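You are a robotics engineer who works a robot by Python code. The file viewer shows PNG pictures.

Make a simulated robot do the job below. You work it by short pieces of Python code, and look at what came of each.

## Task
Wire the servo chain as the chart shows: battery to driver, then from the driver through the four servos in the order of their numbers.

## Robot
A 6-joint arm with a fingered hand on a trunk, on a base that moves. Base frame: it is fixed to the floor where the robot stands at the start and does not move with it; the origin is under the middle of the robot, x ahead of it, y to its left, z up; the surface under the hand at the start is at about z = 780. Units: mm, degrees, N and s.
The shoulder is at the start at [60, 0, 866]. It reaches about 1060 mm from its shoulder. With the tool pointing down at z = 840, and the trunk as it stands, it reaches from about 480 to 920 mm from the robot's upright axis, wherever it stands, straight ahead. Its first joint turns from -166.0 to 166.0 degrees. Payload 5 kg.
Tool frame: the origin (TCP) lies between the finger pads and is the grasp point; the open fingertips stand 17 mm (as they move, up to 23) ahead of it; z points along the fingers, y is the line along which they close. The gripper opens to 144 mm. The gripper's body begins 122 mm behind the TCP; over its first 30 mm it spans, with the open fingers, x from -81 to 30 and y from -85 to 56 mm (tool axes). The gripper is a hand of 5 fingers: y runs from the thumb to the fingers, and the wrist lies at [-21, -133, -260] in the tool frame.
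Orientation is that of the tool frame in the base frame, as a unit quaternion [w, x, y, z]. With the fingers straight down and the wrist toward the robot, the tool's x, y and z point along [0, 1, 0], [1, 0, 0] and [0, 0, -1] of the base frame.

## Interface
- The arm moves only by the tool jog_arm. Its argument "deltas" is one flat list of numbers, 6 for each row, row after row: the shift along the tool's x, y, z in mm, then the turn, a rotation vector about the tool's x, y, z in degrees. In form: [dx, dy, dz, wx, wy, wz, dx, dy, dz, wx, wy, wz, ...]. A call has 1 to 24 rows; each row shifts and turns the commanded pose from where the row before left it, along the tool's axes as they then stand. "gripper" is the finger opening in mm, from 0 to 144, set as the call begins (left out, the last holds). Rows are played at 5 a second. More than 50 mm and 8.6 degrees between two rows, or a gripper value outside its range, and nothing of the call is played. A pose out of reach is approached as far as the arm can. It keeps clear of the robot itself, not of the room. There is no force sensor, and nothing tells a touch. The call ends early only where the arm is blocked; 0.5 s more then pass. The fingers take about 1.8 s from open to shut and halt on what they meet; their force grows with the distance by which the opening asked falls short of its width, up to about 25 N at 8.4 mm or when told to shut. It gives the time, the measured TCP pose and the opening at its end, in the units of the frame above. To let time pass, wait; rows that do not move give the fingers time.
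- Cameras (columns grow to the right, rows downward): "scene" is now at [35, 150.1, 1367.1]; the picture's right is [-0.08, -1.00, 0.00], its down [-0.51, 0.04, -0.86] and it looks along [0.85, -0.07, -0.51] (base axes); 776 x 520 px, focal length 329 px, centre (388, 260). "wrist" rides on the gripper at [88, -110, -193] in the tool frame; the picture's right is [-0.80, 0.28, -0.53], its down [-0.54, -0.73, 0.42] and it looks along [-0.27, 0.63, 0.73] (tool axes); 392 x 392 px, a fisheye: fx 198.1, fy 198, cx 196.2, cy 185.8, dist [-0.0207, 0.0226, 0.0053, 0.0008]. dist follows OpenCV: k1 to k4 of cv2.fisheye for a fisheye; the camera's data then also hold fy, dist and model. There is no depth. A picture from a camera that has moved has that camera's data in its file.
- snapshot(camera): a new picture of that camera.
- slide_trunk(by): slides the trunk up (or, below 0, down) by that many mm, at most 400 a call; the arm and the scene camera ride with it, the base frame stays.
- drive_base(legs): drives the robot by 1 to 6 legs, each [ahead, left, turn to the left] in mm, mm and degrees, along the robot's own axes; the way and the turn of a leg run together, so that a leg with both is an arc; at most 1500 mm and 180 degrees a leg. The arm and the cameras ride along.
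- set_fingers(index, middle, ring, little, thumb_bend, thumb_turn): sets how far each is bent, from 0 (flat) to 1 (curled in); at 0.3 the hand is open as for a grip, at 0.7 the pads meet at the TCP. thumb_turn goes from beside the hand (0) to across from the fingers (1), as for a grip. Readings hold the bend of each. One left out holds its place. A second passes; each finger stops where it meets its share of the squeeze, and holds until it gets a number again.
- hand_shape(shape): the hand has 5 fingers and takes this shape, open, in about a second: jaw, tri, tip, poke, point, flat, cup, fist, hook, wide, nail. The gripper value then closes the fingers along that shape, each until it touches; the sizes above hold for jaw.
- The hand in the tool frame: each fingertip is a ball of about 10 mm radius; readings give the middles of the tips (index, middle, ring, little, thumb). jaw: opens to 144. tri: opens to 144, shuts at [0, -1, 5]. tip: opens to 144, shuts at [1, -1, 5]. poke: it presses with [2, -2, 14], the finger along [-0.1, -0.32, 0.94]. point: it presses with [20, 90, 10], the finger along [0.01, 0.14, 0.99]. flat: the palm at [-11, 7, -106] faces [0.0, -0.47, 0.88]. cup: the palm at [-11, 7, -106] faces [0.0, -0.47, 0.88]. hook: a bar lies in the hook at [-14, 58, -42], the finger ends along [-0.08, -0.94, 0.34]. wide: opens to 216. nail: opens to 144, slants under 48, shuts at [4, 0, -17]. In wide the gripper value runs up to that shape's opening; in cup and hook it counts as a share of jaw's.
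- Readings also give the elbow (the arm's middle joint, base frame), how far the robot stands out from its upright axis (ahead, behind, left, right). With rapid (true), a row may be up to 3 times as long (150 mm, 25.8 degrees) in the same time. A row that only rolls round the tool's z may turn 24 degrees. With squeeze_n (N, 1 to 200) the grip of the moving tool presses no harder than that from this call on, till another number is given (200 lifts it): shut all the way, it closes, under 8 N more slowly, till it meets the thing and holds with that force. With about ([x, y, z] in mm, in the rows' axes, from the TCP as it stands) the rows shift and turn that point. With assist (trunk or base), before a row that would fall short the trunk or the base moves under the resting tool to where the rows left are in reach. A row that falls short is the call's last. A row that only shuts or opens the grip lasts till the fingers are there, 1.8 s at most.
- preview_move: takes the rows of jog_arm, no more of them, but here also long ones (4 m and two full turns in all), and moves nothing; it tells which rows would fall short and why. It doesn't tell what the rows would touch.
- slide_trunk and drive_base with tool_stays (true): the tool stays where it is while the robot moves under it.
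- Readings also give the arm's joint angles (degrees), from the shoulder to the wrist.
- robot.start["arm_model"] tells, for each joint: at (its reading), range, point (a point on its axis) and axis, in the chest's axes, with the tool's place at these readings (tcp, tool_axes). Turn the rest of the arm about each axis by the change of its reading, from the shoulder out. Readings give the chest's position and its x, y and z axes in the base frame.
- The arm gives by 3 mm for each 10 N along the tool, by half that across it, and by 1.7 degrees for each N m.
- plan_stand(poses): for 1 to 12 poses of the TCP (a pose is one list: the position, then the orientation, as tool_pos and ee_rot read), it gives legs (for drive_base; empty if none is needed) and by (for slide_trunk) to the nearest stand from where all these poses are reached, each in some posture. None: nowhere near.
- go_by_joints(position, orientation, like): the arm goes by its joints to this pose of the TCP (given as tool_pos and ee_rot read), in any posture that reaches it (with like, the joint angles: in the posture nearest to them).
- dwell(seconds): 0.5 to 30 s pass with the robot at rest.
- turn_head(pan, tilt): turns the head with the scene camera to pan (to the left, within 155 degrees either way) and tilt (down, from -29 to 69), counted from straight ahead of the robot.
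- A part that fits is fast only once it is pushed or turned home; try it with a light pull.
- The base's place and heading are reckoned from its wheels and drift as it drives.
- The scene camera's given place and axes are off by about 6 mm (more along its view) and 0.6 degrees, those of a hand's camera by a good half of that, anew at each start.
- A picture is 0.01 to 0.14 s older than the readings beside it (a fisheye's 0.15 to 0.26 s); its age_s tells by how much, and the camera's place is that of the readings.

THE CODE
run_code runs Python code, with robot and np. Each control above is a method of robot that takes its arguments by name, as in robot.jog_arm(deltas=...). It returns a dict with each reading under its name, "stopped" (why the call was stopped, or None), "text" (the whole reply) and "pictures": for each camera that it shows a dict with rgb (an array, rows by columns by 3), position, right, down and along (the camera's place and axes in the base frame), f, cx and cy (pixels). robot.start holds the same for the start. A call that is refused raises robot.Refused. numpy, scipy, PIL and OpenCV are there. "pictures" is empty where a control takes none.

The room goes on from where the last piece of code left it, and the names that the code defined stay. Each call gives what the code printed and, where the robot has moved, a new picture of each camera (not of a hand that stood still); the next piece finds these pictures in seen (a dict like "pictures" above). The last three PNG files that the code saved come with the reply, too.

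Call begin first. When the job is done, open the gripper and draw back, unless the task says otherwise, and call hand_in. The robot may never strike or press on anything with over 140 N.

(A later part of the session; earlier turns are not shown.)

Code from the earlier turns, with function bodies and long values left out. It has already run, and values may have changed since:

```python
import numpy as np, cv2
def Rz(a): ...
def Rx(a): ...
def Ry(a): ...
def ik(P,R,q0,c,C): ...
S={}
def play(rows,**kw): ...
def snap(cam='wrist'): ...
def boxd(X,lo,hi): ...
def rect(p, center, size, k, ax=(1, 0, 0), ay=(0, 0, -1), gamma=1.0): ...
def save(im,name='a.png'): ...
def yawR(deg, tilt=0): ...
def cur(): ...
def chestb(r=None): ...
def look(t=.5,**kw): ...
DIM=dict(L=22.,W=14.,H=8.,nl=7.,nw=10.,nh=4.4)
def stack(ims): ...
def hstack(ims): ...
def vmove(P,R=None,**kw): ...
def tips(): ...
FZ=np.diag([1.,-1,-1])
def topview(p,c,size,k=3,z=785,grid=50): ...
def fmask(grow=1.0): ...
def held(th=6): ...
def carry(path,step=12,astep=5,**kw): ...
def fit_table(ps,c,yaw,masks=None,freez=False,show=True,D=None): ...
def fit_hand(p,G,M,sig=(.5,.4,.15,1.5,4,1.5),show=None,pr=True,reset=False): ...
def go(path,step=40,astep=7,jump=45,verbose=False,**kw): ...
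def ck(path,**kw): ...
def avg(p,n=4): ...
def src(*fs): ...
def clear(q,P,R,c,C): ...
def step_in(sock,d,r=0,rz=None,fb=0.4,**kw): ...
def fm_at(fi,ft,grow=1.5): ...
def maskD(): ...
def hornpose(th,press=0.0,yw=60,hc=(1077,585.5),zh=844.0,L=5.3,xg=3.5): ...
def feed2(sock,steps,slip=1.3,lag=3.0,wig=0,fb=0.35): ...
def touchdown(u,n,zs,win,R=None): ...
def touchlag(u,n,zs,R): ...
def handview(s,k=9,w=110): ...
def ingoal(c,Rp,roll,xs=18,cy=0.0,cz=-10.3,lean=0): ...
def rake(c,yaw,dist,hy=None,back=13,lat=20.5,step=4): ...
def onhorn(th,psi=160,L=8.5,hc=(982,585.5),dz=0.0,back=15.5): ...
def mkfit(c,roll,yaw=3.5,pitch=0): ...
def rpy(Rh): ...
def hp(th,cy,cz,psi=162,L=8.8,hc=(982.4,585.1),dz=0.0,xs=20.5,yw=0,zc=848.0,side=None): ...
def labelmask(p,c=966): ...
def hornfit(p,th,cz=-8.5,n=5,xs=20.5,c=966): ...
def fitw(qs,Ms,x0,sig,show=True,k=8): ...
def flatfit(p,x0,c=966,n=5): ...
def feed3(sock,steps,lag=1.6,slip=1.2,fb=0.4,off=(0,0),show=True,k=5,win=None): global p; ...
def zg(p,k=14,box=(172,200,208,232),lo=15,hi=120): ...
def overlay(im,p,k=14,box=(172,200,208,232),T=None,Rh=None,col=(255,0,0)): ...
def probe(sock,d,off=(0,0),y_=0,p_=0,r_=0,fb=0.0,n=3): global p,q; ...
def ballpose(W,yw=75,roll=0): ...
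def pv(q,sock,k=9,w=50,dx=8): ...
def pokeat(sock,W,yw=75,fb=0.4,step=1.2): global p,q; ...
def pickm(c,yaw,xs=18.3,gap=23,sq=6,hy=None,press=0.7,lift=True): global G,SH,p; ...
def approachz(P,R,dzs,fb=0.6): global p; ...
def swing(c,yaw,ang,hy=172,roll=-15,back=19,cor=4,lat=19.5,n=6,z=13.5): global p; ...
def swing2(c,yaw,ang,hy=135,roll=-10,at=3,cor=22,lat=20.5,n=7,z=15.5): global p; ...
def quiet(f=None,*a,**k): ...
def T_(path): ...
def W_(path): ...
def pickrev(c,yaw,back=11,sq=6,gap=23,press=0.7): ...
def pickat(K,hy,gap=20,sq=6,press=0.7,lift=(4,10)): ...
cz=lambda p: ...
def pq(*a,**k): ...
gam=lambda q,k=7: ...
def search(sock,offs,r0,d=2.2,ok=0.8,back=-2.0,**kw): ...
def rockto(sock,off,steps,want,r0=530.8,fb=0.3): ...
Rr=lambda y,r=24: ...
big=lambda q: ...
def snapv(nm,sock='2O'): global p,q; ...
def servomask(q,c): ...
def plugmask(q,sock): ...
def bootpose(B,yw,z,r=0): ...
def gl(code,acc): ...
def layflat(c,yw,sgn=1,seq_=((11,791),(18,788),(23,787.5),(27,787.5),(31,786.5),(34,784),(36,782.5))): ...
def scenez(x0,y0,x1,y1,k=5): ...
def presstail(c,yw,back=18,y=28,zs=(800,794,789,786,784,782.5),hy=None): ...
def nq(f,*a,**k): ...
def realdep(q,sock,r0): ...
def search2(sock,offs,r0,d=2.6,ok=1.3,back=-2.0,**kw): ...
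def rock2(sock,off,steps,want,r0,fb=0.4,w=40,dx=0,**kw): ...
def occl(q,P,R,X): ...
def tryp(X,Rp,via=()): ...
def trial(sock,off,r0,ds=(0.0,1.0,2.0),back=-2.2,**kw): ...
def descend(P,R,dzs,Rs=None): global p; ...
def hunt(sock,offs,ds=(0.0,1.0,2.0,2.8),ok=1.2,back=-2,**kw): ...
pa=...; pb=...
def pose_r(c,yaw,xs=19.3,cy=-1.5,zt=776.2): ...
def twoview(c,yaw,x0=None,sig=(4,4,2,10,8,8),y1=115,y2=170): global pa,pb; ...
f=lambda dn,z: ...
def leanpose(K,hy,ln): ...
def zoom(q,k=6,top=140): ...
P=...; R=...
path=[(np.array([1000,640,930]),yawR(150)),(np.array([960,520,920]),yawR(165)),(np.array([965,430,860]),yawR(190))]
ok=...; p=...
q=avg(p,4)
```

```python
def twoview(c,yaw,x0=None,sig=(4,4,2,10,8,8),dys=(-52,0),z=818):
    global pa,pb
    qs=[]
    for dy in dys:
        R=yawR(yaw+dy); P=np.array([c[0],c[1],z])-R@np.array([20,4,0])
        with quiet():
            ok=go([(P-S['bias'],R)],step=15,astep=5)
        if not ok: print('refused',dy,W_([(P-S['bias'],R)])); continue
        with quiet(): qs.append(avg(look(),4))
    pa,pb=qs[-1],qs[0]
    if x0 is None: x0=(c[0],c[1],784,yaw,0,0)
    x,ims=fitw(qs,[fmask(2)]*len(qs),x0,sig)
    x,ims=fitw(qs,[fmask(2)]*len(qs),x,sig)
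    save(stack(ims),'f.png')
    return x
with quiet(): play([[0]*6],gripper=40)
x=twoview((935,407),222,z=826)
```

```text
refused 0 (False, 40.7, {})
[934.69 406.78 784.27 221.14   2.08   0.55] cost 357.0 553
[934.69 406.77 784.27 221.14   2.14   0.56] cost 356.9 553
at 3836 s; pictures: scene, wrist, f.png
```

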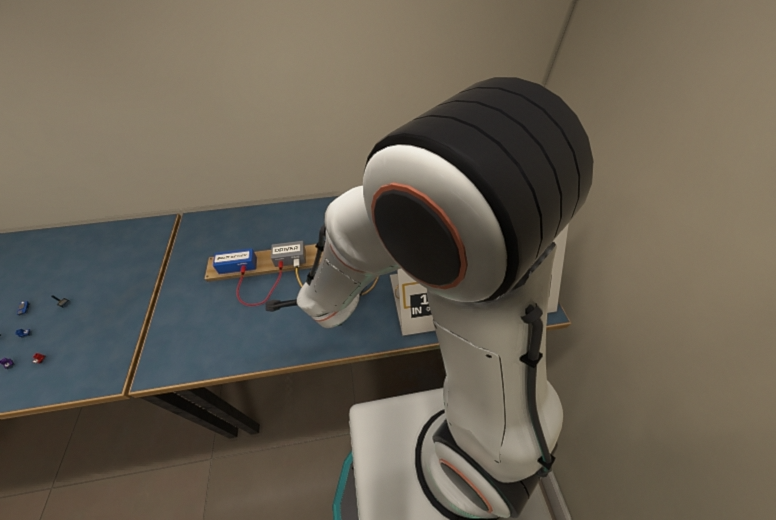

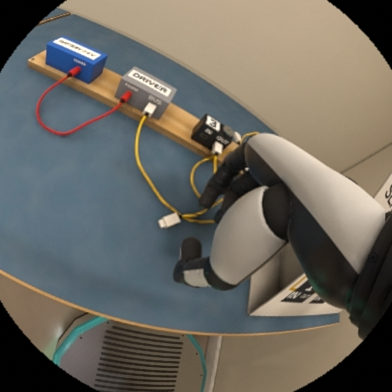

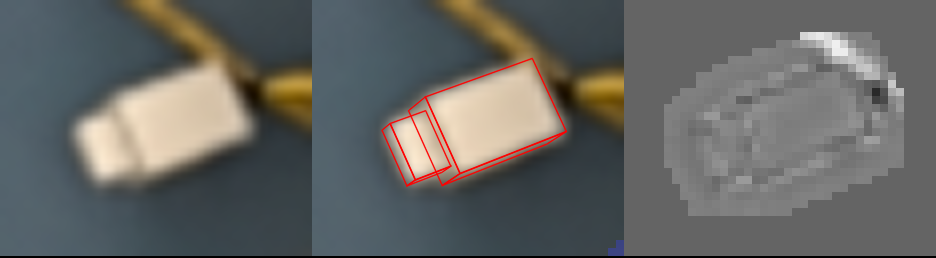

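```python
a=np.radians(x[3])
for back in (4,13):
  K=np.array([x[0],x[1],783.1])-back*np.array([np.cos(a),np.sin(a),0])
  for hy in (185,192,198,204,210,216):
    for ln in (0,12):
        P,R=leanpose(K,hy,ln)
        print(back,hy,ln,W_([(P+[0,0,40]-S['bias'],R),(P-S['bias'],R)]))
print(S['r']['joint angles'],[j['range'] for j in robot.start['arm_model']['joints']] if 'joints' in robot.start['arm_model'] else robot.start['arm_model'].keys())
```

```text
4 185 0 (True, 0.0, {})
4 185 12 (True, 0.0, {})
4 192 0 (True, 0.0, {})
4 192 12 (True, 0.0, {})
4 198 0 (False, 5.9, {})
4 198 12 (True, 0.0, {})
4 204 0 (False, 15.9, {})
4 204 12 (True, 0.0, {})
4 210 0 (False, 25.7, {})
4 210 12 (True, 0.0, {})
4 216 0 (False, 35.1, {})
4 216 12 (False, 7.9, {})
13 185 0 (True, 0.0, {})
13 185 12 (True, 0.0, {})
13 192 0 (True, 0.0, {})
13 192 12 (True, 0.0, {})
13 198 0 (False, 7.6, {})
13 198 12 (True, 0.0, {})
13 204 0 (False, 17.6, {})
13 204 12 (True, 0.0, {})
13 210 0 (False, 27.2, {})
13 210 12 (True, 0.0, {})
13 216 0 (False, 36.6, {})
13 216 12 (False, 9.7, {})
[-36.0, 12.4, 0.0, 142.8, -105.0, 29.7, 129.4] dict_keys(['at', 'range', 'point', 'axis', 'slides', 'tcp', 'tool_axes'])
at 3836 s; pictures: none, as the robot has not moved
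```

```python
a=np.radians(x[3]); K=np.array([x[0],x[1],783.1])-10.5*np.array([np.cos(a),np.sin(a),0])
P,R=leanpose(K,214,15); print(P,W_([(P+[0,0,40]-S['bias'],R),(P-S['bias'],R)]))
ims=[]
with quiet():
    vmove(P+[0,0,40],R,step=8,astep=4,gripper=22,squeeze_n=200); p=look(); S['bias']=p['Pv']-S['cmd'][0]
    vmove(P+[0,0,16],R,step=5); p=look(); S['bias']=p['Pv']-S['cmd'][0]
q=avg(p,4); SH=[]
c_,y_=fit_table([q],(x[0],x[1],783.3),x[3],[fmask(2)],D=DIM,show=SH); save(stack(SH),'f.png')
a=np.radians(y_); K=np.array([c_[0],c_[1],783.1])-10.5*np.array([np.cos(a),np.sin(a),0]); P,R=leanpose(K,214,15)
for dz in (8,4,1.5,0):
    with quiet(): vmove(P+[0,0,dz],R,step=3); p=look()
    e=p['Pv']-P-[0,0,dz]; print(dz,e.round(1),p['nf'],tips()); ims.append(zoom(p,k=4,top=200))
    if e[2]>1.8: break
    S['bias']=S['bias']+0.7*np.clip(e,-2,2)*np.array([1,1,0])
save(hstack(ims),'a.png')
```

```text
[946.95335332 417.82387736 776.40786957] (True, 0.0, {})
fit [935.26 408.36 783.3  221.87] rms 6.1
8 [-0.3  0.1 -0.4] 4 ([4.0, 20.8, -16.0], [2.8, -22.2, -17.6], 22.1)
4 [ 0.2  0.8 -0.4] 3 ([4.0, 20.8, -16.0], [2.8, -22.2, -17.6], 22.1)
1.5 [-0.6  0.3 -0.1] 3 ([4.0, 20.8, -16.0], [2.8, -22.2, -17.6], 21.7)
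0 [-0.6  0.4  1.4] 3 ([3.4, 21.5, -16.5], [2.8, -22.2, -17.6], 21.9)
at 3847 s; pictures: scene, wrist, f.png, a.png
```

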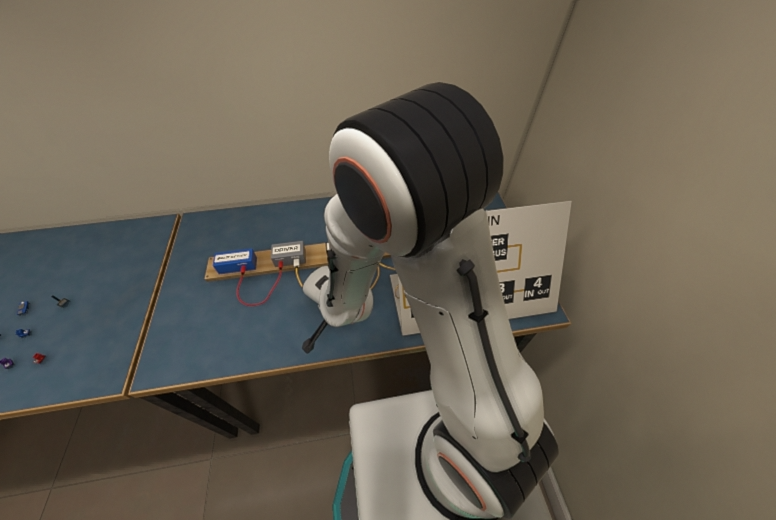

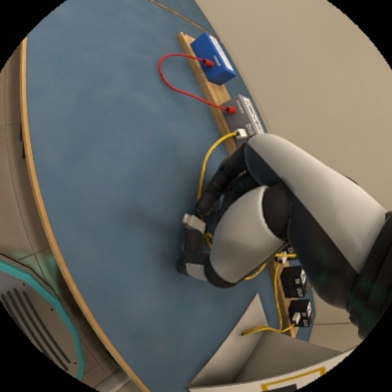

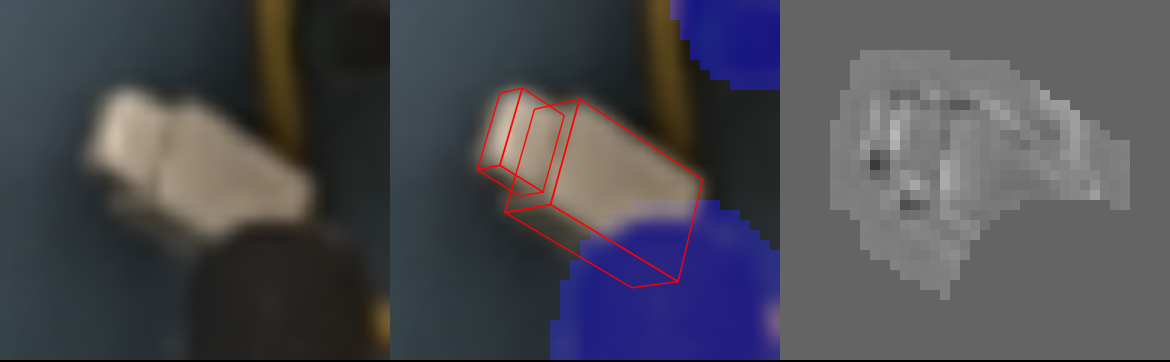

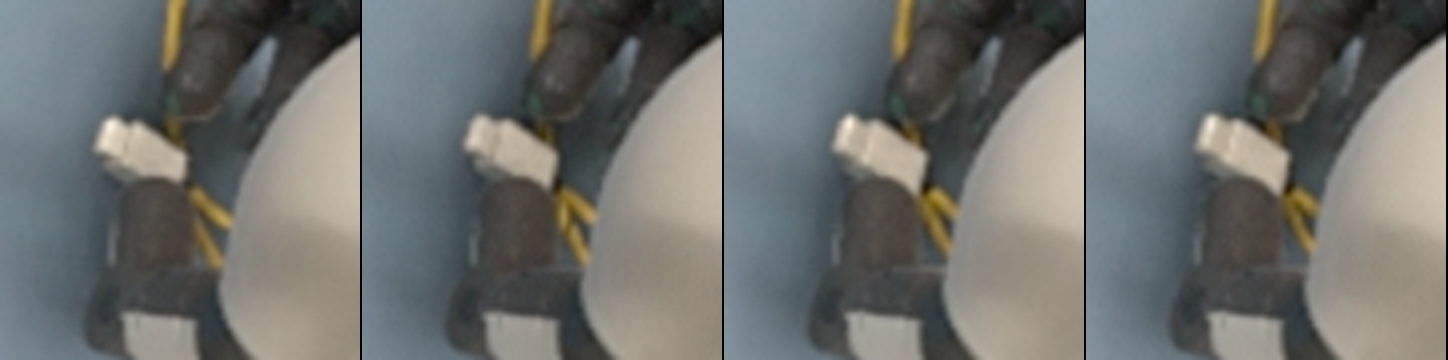

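```python
ims=[]
with quiet(): play([[0]*6],gripper=0,squeeze_n=5); p=look()
print(tips()); ims.append(zoom(avg(p,3),k=5,top=200))
with quiet(): vmove(P+[0,0,5],R,step=2); p=look()
print(tips()); ims.append(zoom(avg(p,3),k=5,top=200))
if held(5):
    with quiet(): vmove(P+[0,-8,8],R,step=2); p=look()
    print(tips()); ims.append(zoom(avg(p,3),k=5,top=200))
save(hstack(ims),'a.png')
```

```text
([4.4, 14.0, -15.6], [3.4, -15.6, -17.0], 10.1)
([4.0, 13.0, -16.7], [2.6, -17.7, -18.4], 9.5)
([4.0, 13.0, -16.7], [2.6, -17.7, -18.4], 9.5)
at 3852 s; pictures: scene, wrist, a.png
```

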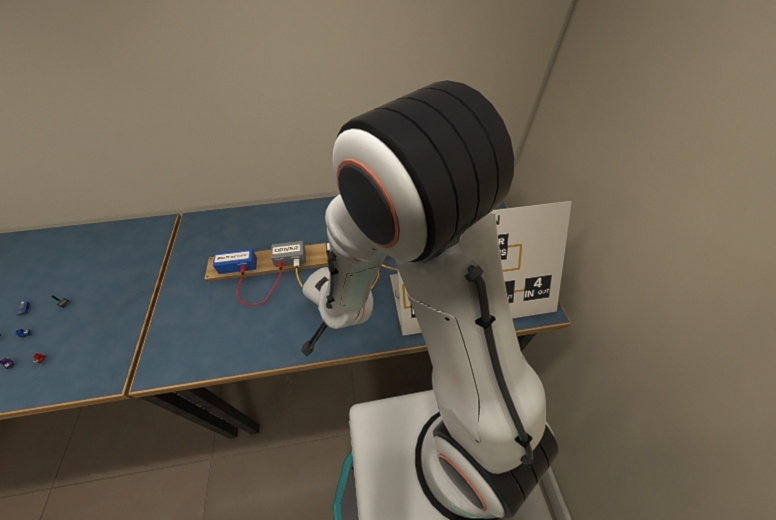

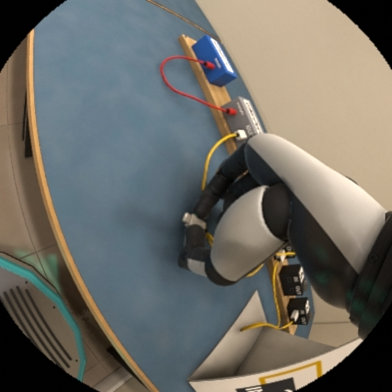

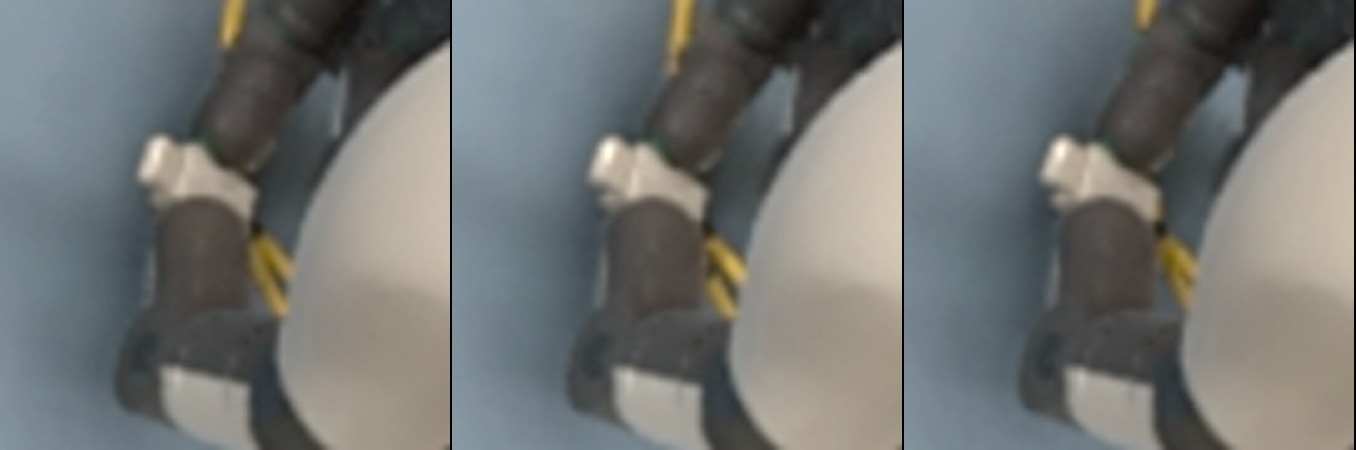

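```python
path=[leanpose((945,398,790),205,15),leanpose((945,380,788),190,15),leanpose((945,374,784),178,15),leanpose((945,374,783.0),178,15)]
print(W_([(P_-S['bias'],R_) for P_,R_ in path]))
with quiet(): ok=carry(path[:3],step=5,astep=3); p=look()
P,R=path[2]; print(ok,(p['Pv']-P).round(1)); S['bias']=p['Pv']-S['cmd'][0]
P,R=path[3]
with quiet():
    vmove(P,R,step=1.5); p=look(); ims=[zoom(p,k=5,top=200)]
    play([[0]*6],gripper=16,squeeze_n=5); p=look(); ims.append(zoom(p,k=5,top=200))
    play([[0]*6],gripper=32,squeeze_n=200); vmove(P+[0,0,14],R,step=3); vmove(P+[0,0,35],R,step=6,gripper=40)
save(hstack(ims),'a.png')
x=twoview((934.5,374.5),178,z=822)
```

```text
(True, 0.0, {})
True [ 0.7 -0.7  0.5]
[935.09 372.25 782.02 200.36   2.73  -1.38] cost 336.7 1121
[935.09 372.25 782.02 200.36   2.73  -1.38] cost 330.3 1121
at 3869 s; pictures: scene, wrist, a.png, f.png
```

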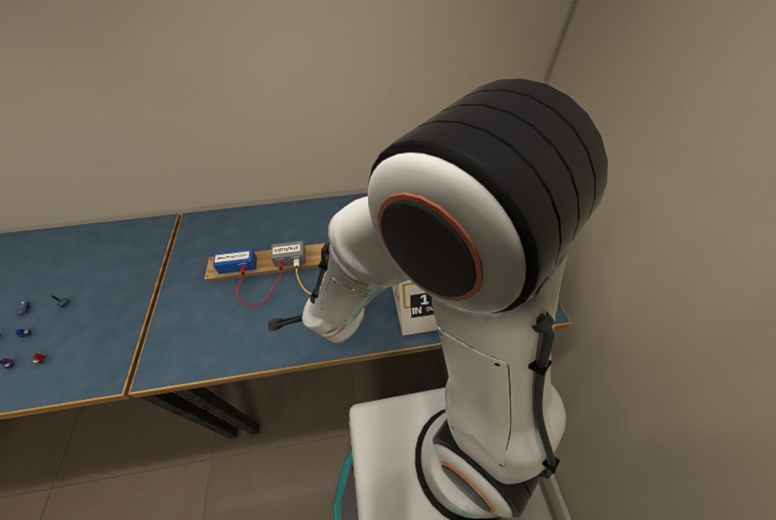

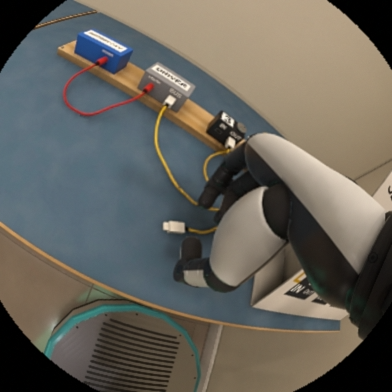

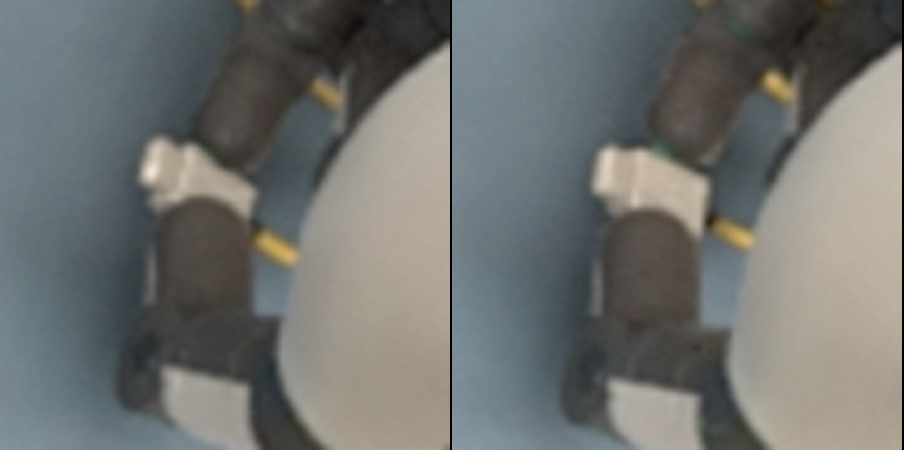

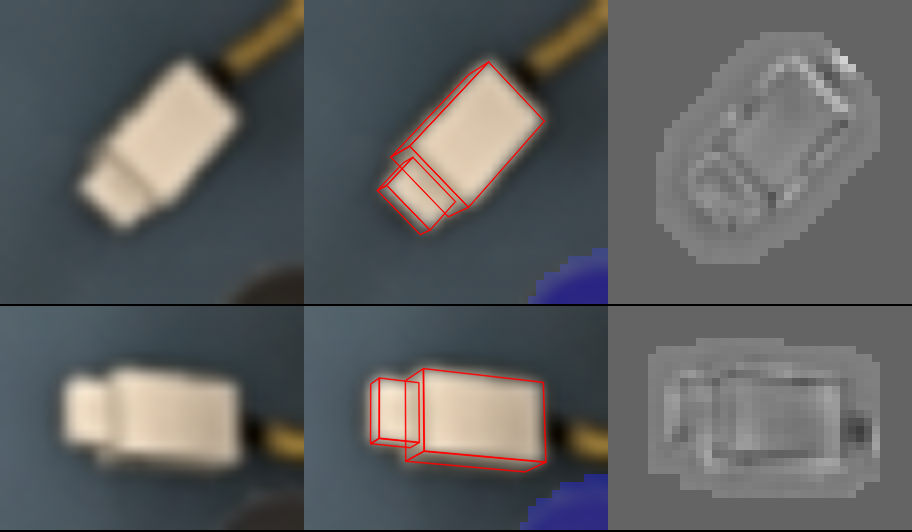

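```python
a=np.radians(x[3]); K=np.array([x[0],x[1],783.1])-13*np.array([np.cos(a),np.sin(a),0])
best=None
for hy in (175,178,181,184,187,190,193):
    P,R=leanpose(K,hy,0); w=W_([(P+[0,0,30]-S['bias'],R),(P+[0,0,-2]-S['bias'],R)]); print(hy,w)
    if w[0]: best=hy
hy=best-1.5
ok=nq(pickm,(x[0],x[1],783.1),x[3],xs=17.5,gap=26,hy=hy); print(ok,tips())
```

```text
175 (True, 0.0, {})
178 (True, 0.0, {})
181 (True, 0.0, {})
184 (True, 0.0, {})
187 (True, 0.0, {})
190 (True, 0.0, {})
193 (True, 0.8, {})
pre [951.2  379.05 785.12] [-0.22  0.03 -1.51] ([2.9, 23.3, -15.0], [3.0, -24.4, -18.2], 25.3)
nf 4
fit [934.86 371.39 783.1  200.77] rms 4.5
1.5 [0.49 0.22 1.02] lag -0.70 4
0.3 [-0.18  0.04 -0.12] lag -0.60 4
-0.7 [-0.38  0.64 -0.65] lag 0.30 5
-1.7 [-0.44 -0.23  0.39] lag 1.70 4
fit [934.94 371.56 783.1  200.96] rms 5.9
before shut [16.68 -3.22 -7.39]
shut [951.1 378.3 774.4] [ 0.01 -0.   -1.57] ([4.3, 15.4, -17.3], [3.0, -17.5, -18.6], 11.3)
fit [933.7  373.11 783.1  197.81] rms 6.3
grip [18.03 -2.11 -8.7 ] [-0.   7.9 -0. ]
  hand [ 0.18 -0.07  0.01 -0.77  3.27 -1.02] tip [24.95 -2.58 -7.58] px [180.64 216.77] [186.13 219.15] rms 5.4 con 137
up [951.88 377.5  789.45] [-0.07 -0.01 -1.54] ([3.6, 15.6, -15.6], [3.0, -17.5, -18.6], 10.7)
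  hand [ 0.31 -0.    0.02  0.44  2.18 -0.83] tip [25.15 -2.83 -7.97] px [180.57 216.76] [186.03 219.17] rms 6.0 con 147
True ([3.6, 15.6, -15.6], [3.0, -17.5, -18.6], 10.7)
at 3882 s; pictures: scene, wrist, f.png
```

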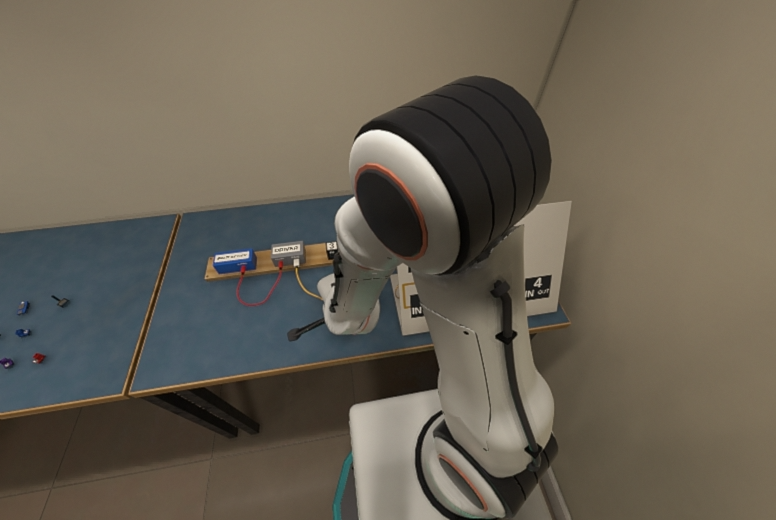

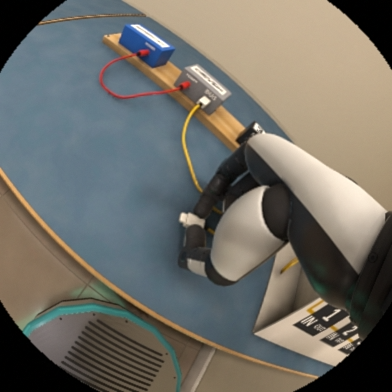

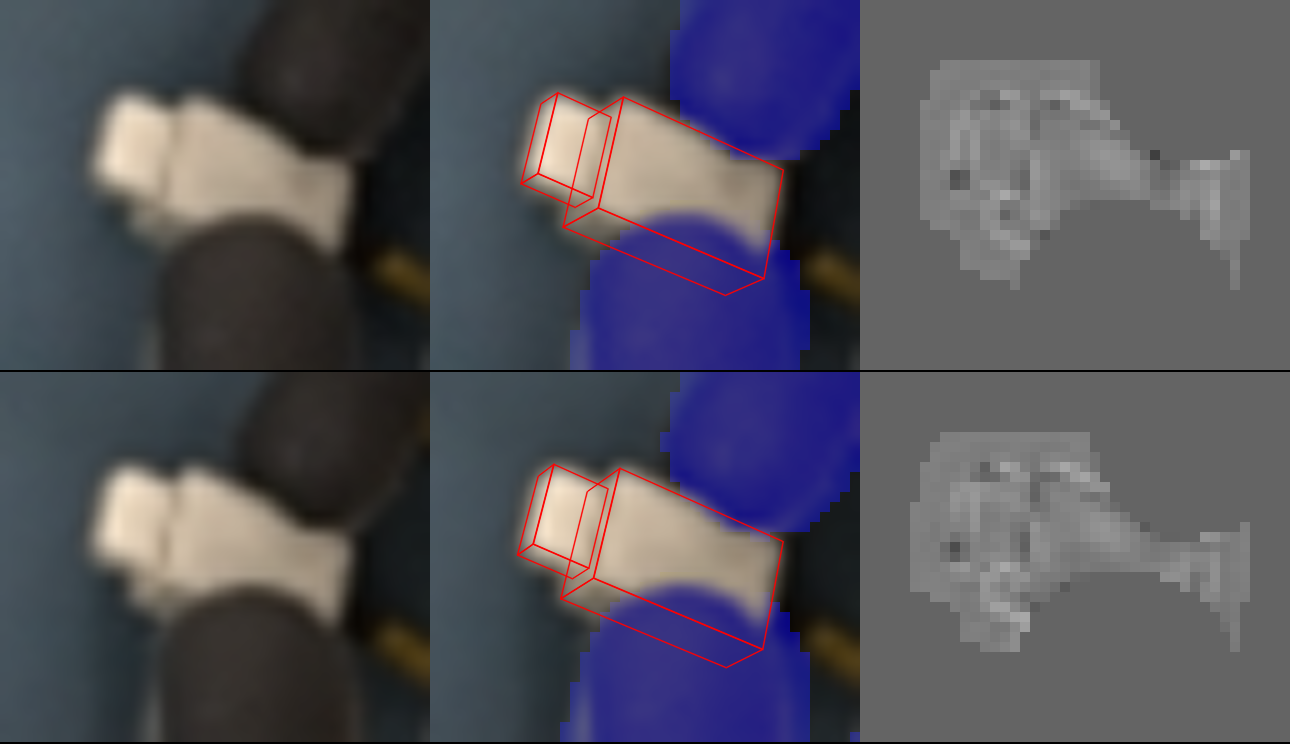

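```python
SH=[]
for sq in (12,20,10):
    with quiet(): play([[0]*6],gripper=0,squeeze_n=sq); p=look()
    G2=mkfit((18.3,-1.5,-8.5),0,yaw=4,pitch=0.5)
    c_,R_=fit_hand(avg(p,4),G2,fmask(1.8),sig=(0.7,0.7,0.2,2,2,4),show=SH); print(sq,c_.round(2),rpy(R_).round(1),tips())
save(stack(SH),'f.png')
```

```text
hand [-0.06  0.27  0.12  1.84  1.69  3.33] tip [25.06 -3.56 -7.91] px [180.4  217.34] [185.87 219.72] rms 5.4 con 144
12 [18.12 -2.66 -8.17] [-1.9  7.3  2.4] ([3.7, 13.1, -16.0], [2.6, -16.9, -17.4], 8.2)
  hand [0.27 0.15 0.   1.41 1.81 2.67] tip [25.43 -3.21 -7.74] px [180.16 216.97] [185.62 219.41] rms 5.4 con 147
20 [18.48 -2.4  -8.02] [-1.5  6.6  2.4] ([3.6, 13.3, -15.4], [2.6, -16.9, -17.4], 7.6)
  hand [ 0.43  0.52 -0.    0.97  0.89  3.87] tip [25.51 -4.05 -8.1 ] px [180.   217.45] [185.46 219.81] rms 5.3 con 143
10 [18.58 -3.09 -8.26] [-1.   7.9  1.5] ([5.0, 13.3, -15.9], [2.6, -16.9, -17.4], 7.9)
at 3885 s; pictures: scene, wrist, f.png
```

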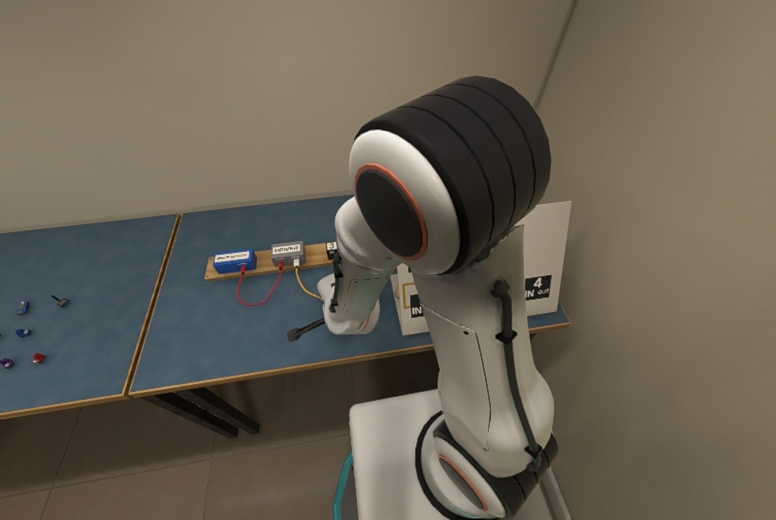

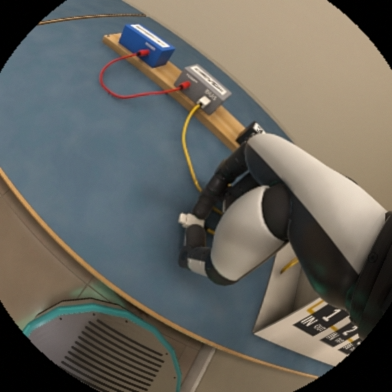

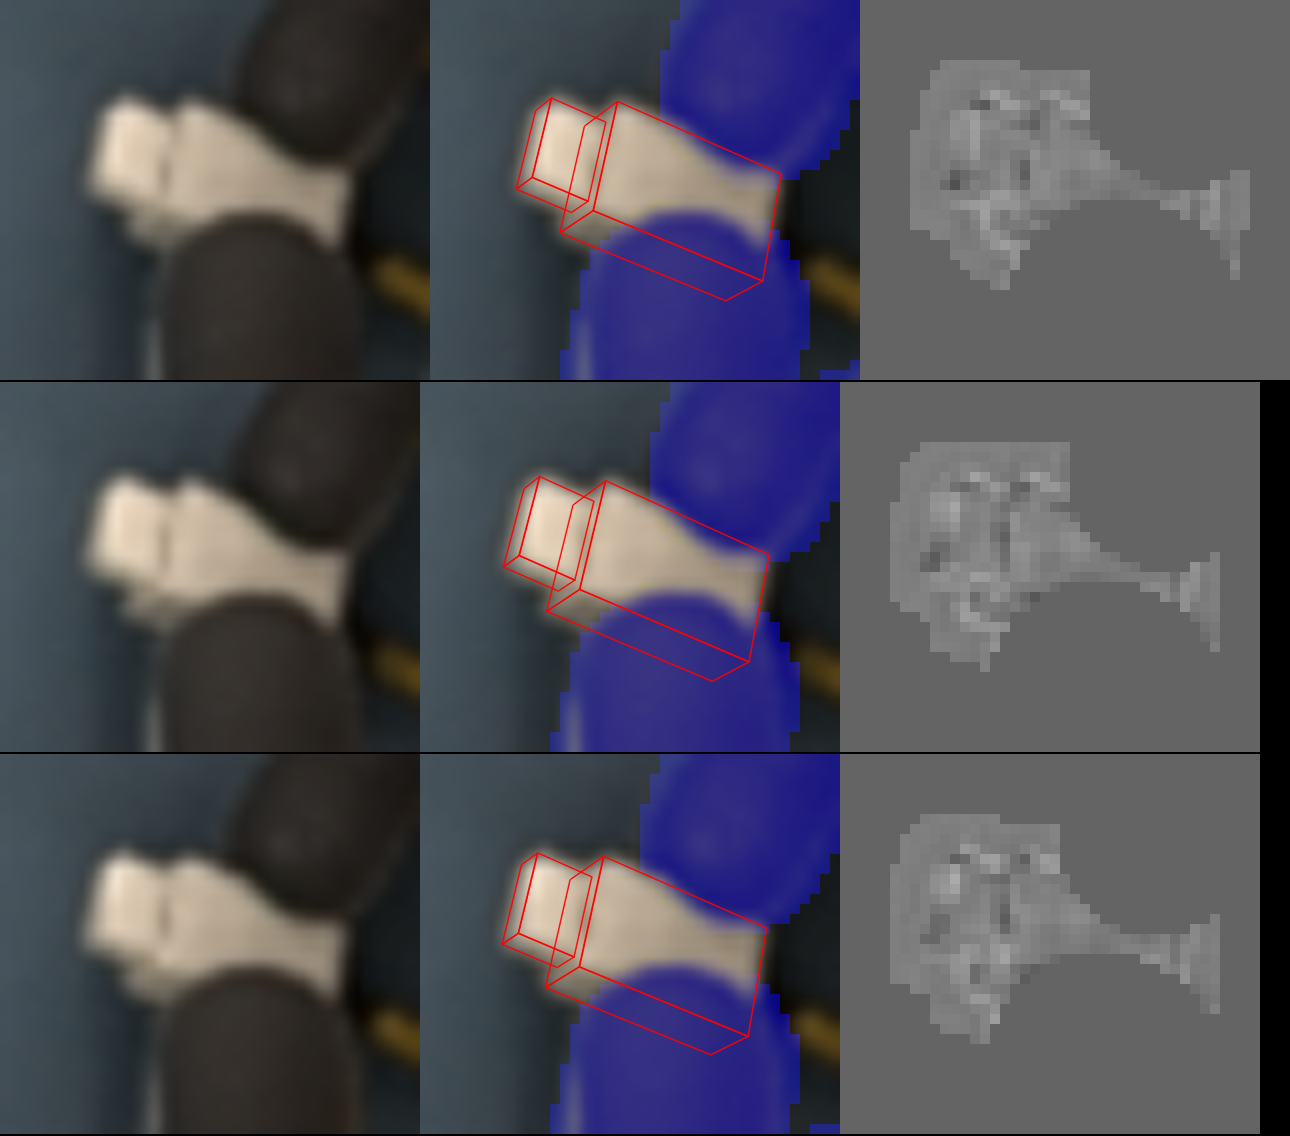

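```python
def gripR(th,psi,lam):
    # hand orientation in the plug frame (x fwd,y left,z up)
    return Ry(lam)@Rz(psi)@(Rx(-th)@FZ).T
def hand_at(c,Rp,th,psi,lam,kb,h,cy=-1.8):
    R=Rp@gripR(th,psi,lam); K=np.array(c,float)-kb*Rp[:,0]
    return K-R@np.array([3.7,cy,-h]),R
def thumb_clear(P,R):
    pts=np.array([P+R@(np.array([3,-16.8,-18])+t*np.array([0,-28,-1])) for t in np.linspace(0,1,29)])
    body_=boxd(pts,(1229,546,811.3),(1243,568,819.3)).min()-10
    boot=min(np.linalg.norm(pts-np.array([1236,n,815.3]),axis=1).min() for n in (540,542,544,546))-12.5
    return body_,boot
Rp=Rz(90)
for th,psi,lam,kb,h in [(0,0,3,17,8.3),(16,0,3,17,9.5),(12,0,3,18,9.0),(0,20,12,17,8.3),(0,15,10,18,8.3),(4,15,10,18,7.8),(6,12,9,18,7.5),(8,10,8,18,8.3),(8,0,3,18,7.2),(6,8,7,18,7.5),(10,8,7,18,8.6),(12,8,7,18,9.0)]:
    P,R=hand_at((1266,564.5,815.3),Rp,th,psi,lam,kb,h)
    q_,e_=ik(P-S['bias'],R,np.array(S['r']['joint angles']),*chestb())
    cl=clear(q_,P,R,*chestb())
    print((th,psi,lam,kb,h),'thumb %.1f boot %.1f'%thumb_clear(P,R),'thumb ball',(P+R@np.array([3,-16.8,-18])).round(1),'chart',cl['chart'],round(e_,1))
```

```text
(0, 0, 3, 17, 8.3) thumb -4.0 boot -2.2 thumb ball [1251.   547.3  825. ] chart (28, 'palm') 0.0
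(16, 0, 3, 17, 9.5) thumb 1.3 boot 4.8 thumb ball [1253.9  547.4  827.6] chart (32, 'wrist') 0.0
(12, 0, 3, 18, 9.0) thumb 0.2 boot 3.3 thumb ball [1253.2  546.4  827.2] chart (31, 'wrist') 0.0
(0, 20, 12, 17, 8.3) thumb -1.0 boot -0.0 thumb ball [1252.1  543.9  826. ] chart (30, 'wrist') 0.0
(0, 15, 10, 18, 8.3) thumb -1.8 boot -0.9 thumb ball [1251.7  543.7  825.6] chart (30, 'wrist') 0.0
(4, 15, 10, 18, 7.8) thumb -0.1 boot 1.7 thumb ball [1252.4  544.2  827.1] chart (35, 'wrist') 0.0
(6, 12, 9, 18, 7.5) thumb 0.3 boot 2.6 thumb ball [1252.6  544.9  827.7] chart (38, 'wrist') 0.0
(8, 10, 8, 18, 8.3) thumb 0.0 boot 2.6 thumb ball [1252.8  545.1  827.3] chart (38, 'wrist') 0.0
(8, 0, 3, 18, 7.2) thumb 0.3 boot 3.0 thumb ball [1252.6  546.5  828.1] chart (31, 'wrist') 0.0
(6, 8, 7, 18, 7.5) thumb -0.3 boot 2.2 thumb ball [1252.4  545.4  827.5] chart (35, 'wrist') 0.0
(10, 8, 7, 18, 8.6) thumb 0.2 boot 3.1 thumb ball [1253.1  545.4  827.4] chart (38, 'wrist') 0.0
(12, 8, 7, 18, 9.0) thumb 0.6 boot 3.7 thumb ball [1253.4  545.5  827.4] chart (39, 'wrist') 0.0
at 3885 s; pictures: none, as the robot has not moved
```

```python
src(scenez); src(snap)
sp=snap('scene'); print({k:(np.round(v,2) if k!='rgb' else v.shape) for k,v in sp.items() if k in ('position','along','right','down','C','pos','rgb')}, sp.keys())
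path=[((965,410,850),yawR(180)),((990,470,960),yawR(160)),((1020,560,1100),yawR(135)),((1035,610,1200),yawR(120)),((1035,610,1290),yawR(115))]
print(W_([(np.array(P_)-S['bias'],R_) for P_,R_ in path]))
for l in ck([(np.array(P_)-S['bias'],R_) for P_,R_ in path])[1]: print(l)
```

```text
def scenez (x0, y0, x1, y1, k=5) :
    sc=robot.snapshot(camera='scene')['pictures']['scene']['rgb']; return cv2.resize(sc[(y0:y1,x0:x1)],None,fx=k,fy=k,interpolation=cv2.INTER_CUBIC)
def snap (cam='wrist') :
    r=robot.snapshot(camera=cam); p=tob(r['pictures'][cam]); if_false ('tool_pos' in r) ->L108; upd(r); L108:; _=cur(); p['P']=_0; p['R']=_1; return p
{'position': array([1008.53,  -41.63, 1574.  ]), 'right': array([ 0.99, -0.17,  0.  ]), 'down': array([-0.13, -0.78, -0.61]), 'along': array([ 0.1 ,  0.61, -0.79]), 'rgb': (520, 776, 3)} dict_keys(['position', 'right', 'down', 'along', 'f', 'cx', 'cy', 'age_s', 'rgb', 'P', 'R'])
(True, 0.0, {})
[967. 412. 850.] q [ -30.    8.  143. -108.   21.  123.] err 0.0 jump 43
  [992. 472. 960.] q [-28.   1. 129. -63.  40.  79.] err 0.0 jump 24
  [1022.  562. 1100.] q [-24.   9.  99. -60.  75.  64.] err 0.0 jump 9
  [1037.  612. 1200.] q [-22.  20.  70. -69. 103.  52.] err 0.0 jump 16
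  [1037.  612. 1290.] q [-23.  27.  48. -82. 126.  34.] err 0.0 jump 13
  {'table': (98, 'knuckles'), 'board': (103, 'knuckles'), 'wall': (185, 'cam'), 'rwall': (328, 'upper'), 'chart': (30, 'knuckles')} True
at 3885 s; pictures: none, as the robot has not moved
```

```python
ims=[]
for P_,R_ in path:
    with quiet(): ok=carry([(P_,R_)],step=14,astep=3)
    print(P_,ok,S['r']['finger_gap']); ims.append(scenez(270,100,450,330,k=2))
    if not ok: break
save(hstack(ims),'a.png')
```

```text
(965, 410, 850) True 7.9
(990, 470, 960) True 7.3
(1020, 560, 1100) True 7.6
(1035, 610, 1200) True 7.6
(1035, 610, 1290) True 7.6
at 3897 s; pictures: scene, wrist, a.png
```

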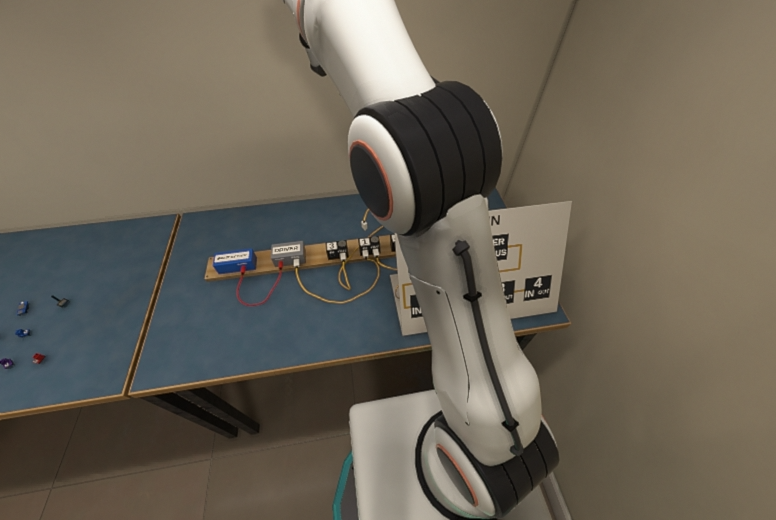

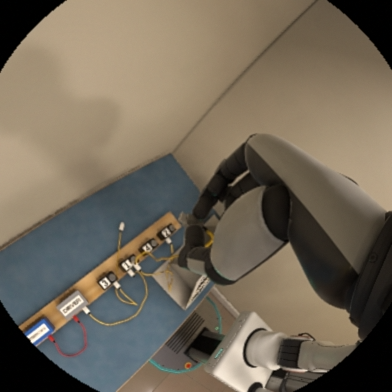

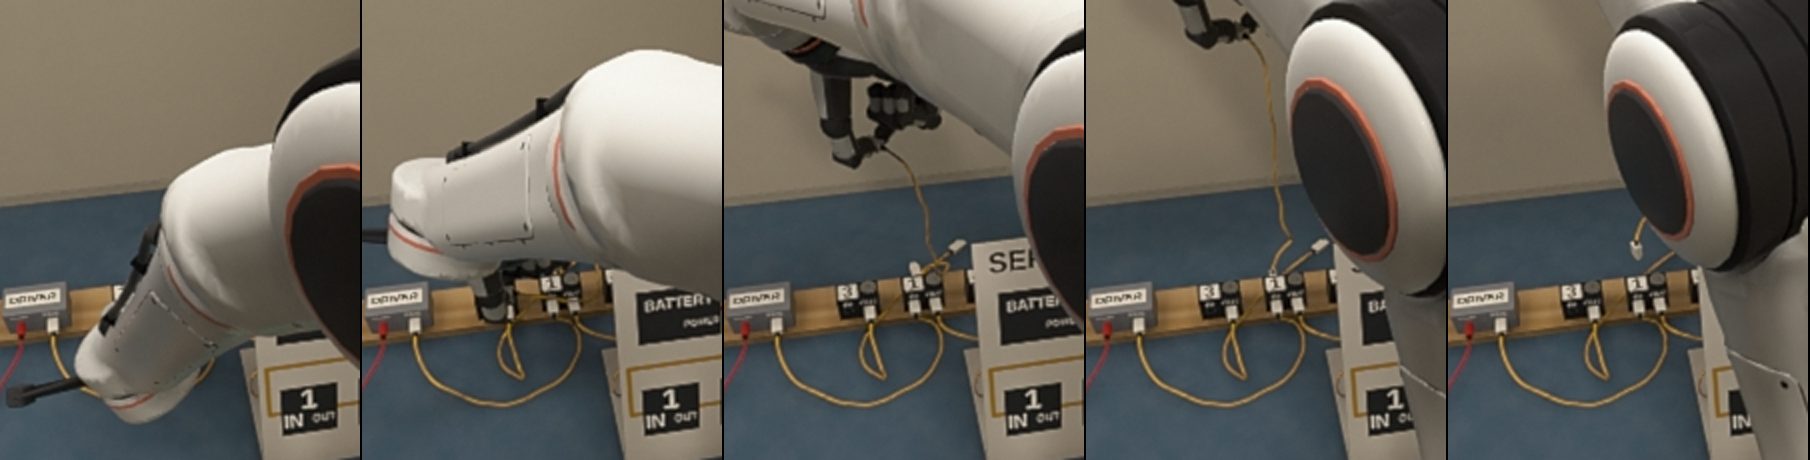

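```python
CS=np.array([1008.53,-41.63,1574.])
def viewpose(K):
    d=np.array(K,float)-CS; az=np.degrees(np.arctan2(d[1],d[0])); pt=np.degrees(np.arctan2(-d[2],np.hypot(d[0],d[1])))
    return leanpose(K,az,pt),az,pt,np.linalg.norm(d)
for K in [(900,330,1400),(860,340,1400),(820,340,1380),(900,350,1420),(780,330,1380)]:
    (P,R),az,pt,ds=viewpose(K)
    path=[(np.array([950,480,1330.]),yawR(112)),(P,R)]
    print(K,round(az),round(pt),round(ds),W_(path),ck(path)[1][-2])
```

```text
(900, 330, 1400) 106 24 424 (False, 99.8, {})   [ 903.  324. 1394.] q [ -48.    1.   70. -105.  164.   20.] err 99.8 jump 16
(860, 340, 1400) 111 23 445 (False, 95.3, {})   [ 863.  334. 1394.] q [ -52.    6.   65. -107.  164.   19.] err 95.3 jump 16
(820, 340, 1380) 116 25 468 (False, 90.6, {})   [ 824.  334. 1374.] q [ -55.   10.   62. -108.  164.   17.] err 90.6 jump 16
(900, 350, 1420) 105 21 435 (False, 98.7, {})   [ 903.  344. 1414.] q [ -47.    2.   66. -108.  164.   20.] err 98.7 jump 16
(780, 330, 1380) 122 24 477 (False, 89.5, {})   [ 784.  325. 1374.] q [ -60.   14.   58. -109.  164.   15.] err 89.5 jump 16
at 3897 s; pictures: none, as the robot has not moved
```

```python
for K in [(900,330,1400),(900,330,1360),(860,340,1380),(900,380,1400),(900,420,1400),(900,330,1330)]:
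  for ln in (0,-8):
    _,az,pt,ds=viewpose(K); P,R=leanpose(K,az,ln)
    path=[(np.array([950,480,1330.]),yawR(112)),(P,R)]
    print(K,ln,round(az),round(pt),round(ds),W_(path),ck(path)[1][-2])
```

```text
(900, 330, 1400) 0 106 24 424 (False, 42.0, {})   [ 902.  326. 1392.] q [ -54.   -1.   71. -111.  164.   35.] err 42.0 jump 12
(900, 330, 1400) -8 106 24 424 (False, 24.2, {})   [ 902.  328. 1392.] q [ -57.   -2.   72. -113.  164.   41.] err 24.2 jump 10
(900, 330, 1360) 0 106 29 442 (False, 26.0, {})   [ 902.  326. 1352.] q [ -54.   -0.   75. -109.  164.   39.] err 26.0 jump 8
(900, 330, 1360) -8 106 29 442 (False, 8.7, {})   [ 902.  328. 1352.] q [ -57.   -1.   76. -112.  164.   44.] err 8.7 jump 8
(860, 340, 1380) 0 111 25 453 (False, 30.8, {})   [ 862.  337. 1372.] q [ -57.    5.   67. -111.  164.   34.] err 30.8 jump 10
(860, 340, 1380) -8 111 25 453 (False, 12.2, {})   [ 862.  338. 1372.] q [ -59.    4.   68. -114.  164.   39.] err 12.2 jump 6
(900, 380, 1400) 0 104 22 469 (False, 38.1, {})   [ 902.  376. 1392.] q [ -49.    5.   64. -112.  164.   32.] err 38.1 jump 16
(900, 380, 1400) -8 104 22 469 (False, 19.1, {})   [ 902.  377. 1392.] q [ -52.    5.   64. -115.  164.   37.] err 19.1 jump 9
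(900, 420, 1400) 0 103 20 505 (False, 37.0, {})   [ 902.  416. 1392.] q [ -46.   11.   57. -113.  164.   29.] err 37.0 jump 16
(900, 420, 1400) -8 103 20 505 (False, 17.3, {})   [ 902.  417. 1392.] q [ -48.   11.   57. -116.  164.   34.] err 17.3 jump 16
(900, 330, 1330) 0 106 32 458 (False, 13.9, {})   [ 902.  326. 1322.] q [ -54.    1.   78. -108.  164.   41.] err 13.9 jump 7
(900, 330, 1330) -8 106 32 458 (True, 0.0, {})   [ 902.  328. 1322.] q [ -57.   -1.   80. -107.  160.   50.] err 0.0 jump 8
at 3897 s; pictures: none, as the robot has not moved
```

```python
K=(900,330,1328); _,az,pt,ds=viewpose(K); P,R=leanpose(K,az,-8)
with quiet(): ok=carry([(np.array([950,480,1320.]),yawR(112)),(P,R)],step=16,astep=3)
print(ok)
robot.dwell(seconds=2)
sps=[snap('scene') for i in range(8)]; sp=dict(sps[0]); sp['rgb']=np.mean([s_['rgb'].astype(float) for s_ in sps],0).round().astype(np.uint8)
Pc,Rc=cur(); print(Pc.round(1),tips())
# rectify onto the hand plane x=3.5 (right=+y hand, down=+z hand)
src(rect)
im=rect(sp,Pc+Rc@np.array([3.5,-10,-40]),(160,130),7,Rc[:,1],Rc[:,2],gamma=0.55)
for y in range(-80,71,10):
    for z in range(-100,21,10):
        cv2.drawMarker(im,(int((y+90)*7),int((z+105)*7)),(255,0,0) if (y or z) else (0,255,0),cv2.MARKER_CROSS,5,1)
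for f_ in (S['r']['fingertips'][0],S['r']['fingertips'][4]):
    cv2.circle(im,(int((f_[1]+90)*7),int((f_[2]+105)*7)),70,(0,255,255),1)
save(im,'a.png')
```

```text
True
[ 897.8  326.9 1318.1] ([5.0, 13.3, -15.9], [2.9, -15.4, -17.5], 7.6)
def rect (p, center, size, k, ax=(1, 0, 0), ay=(0, 0, -1), gamma=1.0) :
    xs=(((np.arange(int((size[0]*k)))+0.5)/k)-(size[0]/2)); ys=(((np.arange(int((size[1]*k)))+0.5)/k)-(size[1]/2)); G=((np.array(center,float)+(xs[(None,None:None,None)]*np.array(ax,float)))+(ys[(None:None,None,None)]*np.array(ay,float))); uv=(proj(p,G.reshape(-1,3))-0.5).reshape(len(ys),len(xs),2).astype(np.float32); o=cv2.remap(p['rgb'],uv[(Ellipsis, 0)],uv[(Ellipsis, 1)],cv2.INTER_CUBIC); if_false (gamma!=1) ->L784; o=(255*((o/255.0)**gamma)).astype(np.uint8); L784:; return o
at 3907 s; pictures: scene, wrist, a.png
```

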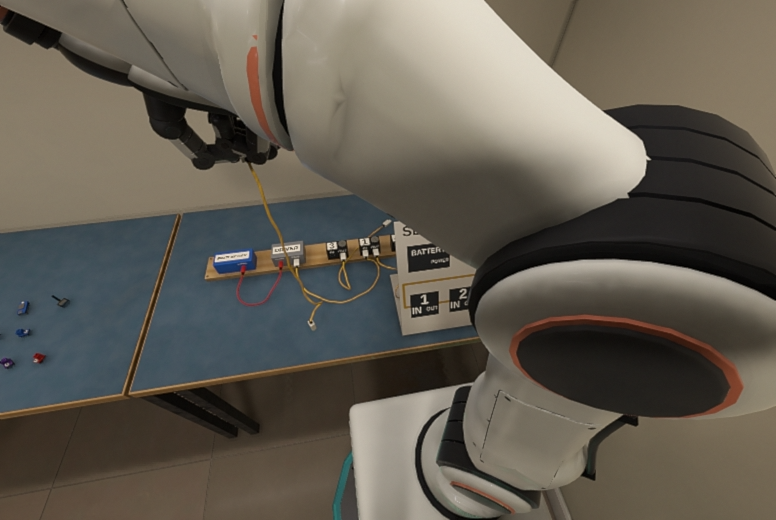

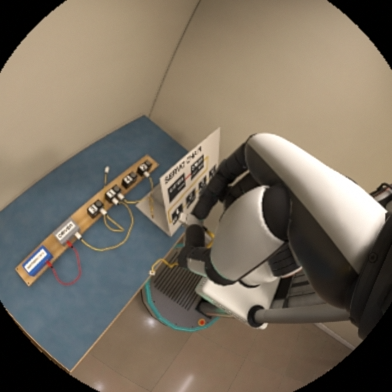

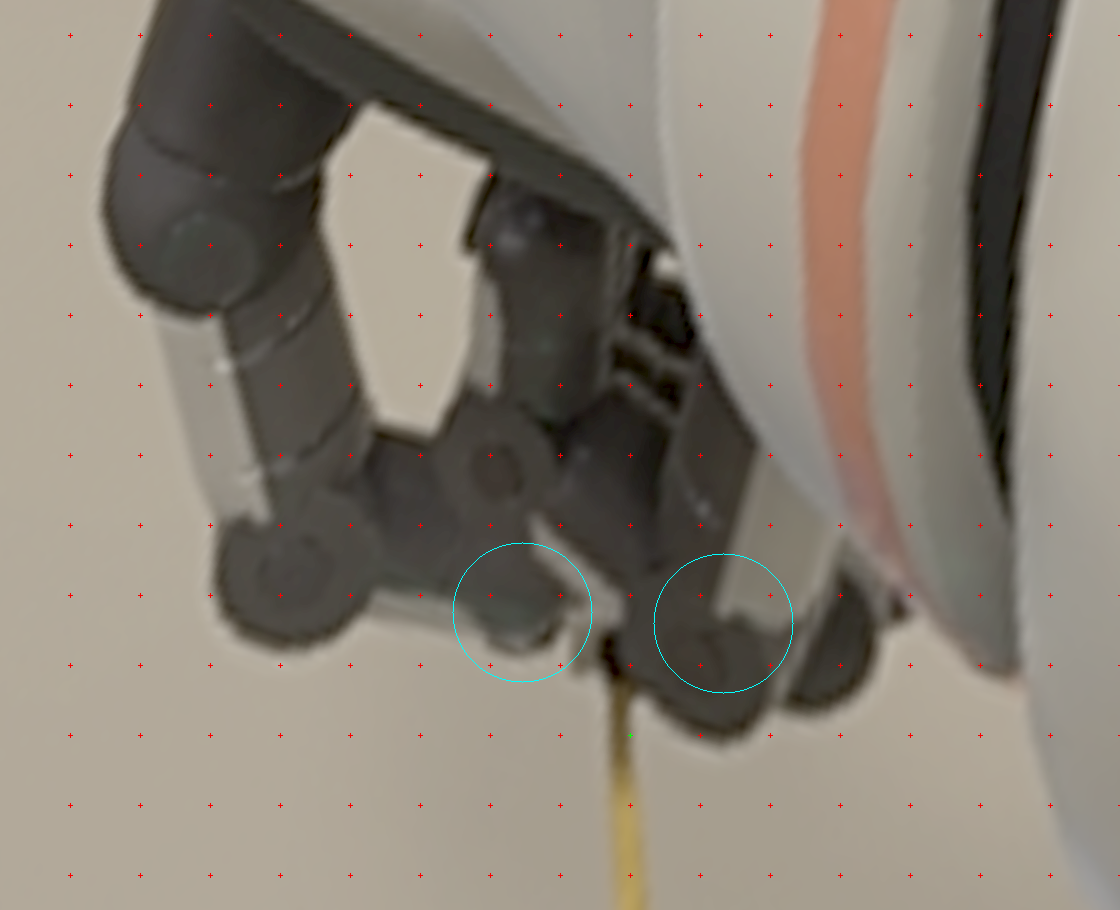

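```python
path=[((830,350,1270),yawR(140)),((790,350,1195),yawR(160)),((880,380,1100),yawR(140)),((965,450,985),yawR(120)),((1000,535,925),yawR(105)),((1100,565,895),yawR(88))]
print(W_([(np.array(P_)-S['bias'],R_) for P_,R_ in path]))
ims=[]
for P_,R_ in path:
    with quiet(): ok=carry([(P_,R_)],step=12,astep=3)
    robot.dwell(seconds=1)
    print(P_,ok,S['r']['finger_gap']); ims.append(scenez(230,170,430,370,k=2))
    if not ok: break
save(stack([hstack(ims[:3]),hstack(ims[3:])]),'a.png')
```

```text
(True, 0.0, {})
(830, 350, 1270) True 7.7
(790, 350, 1195) True 7.7
(880, 380, 1100) True 7.7
(965, 450, 985) True 7.7
(1000, 535, 925) True 7.7
(1100, 565, 895) True 7.7
at 3932 s; pictures: scene, wrist, a.png
```

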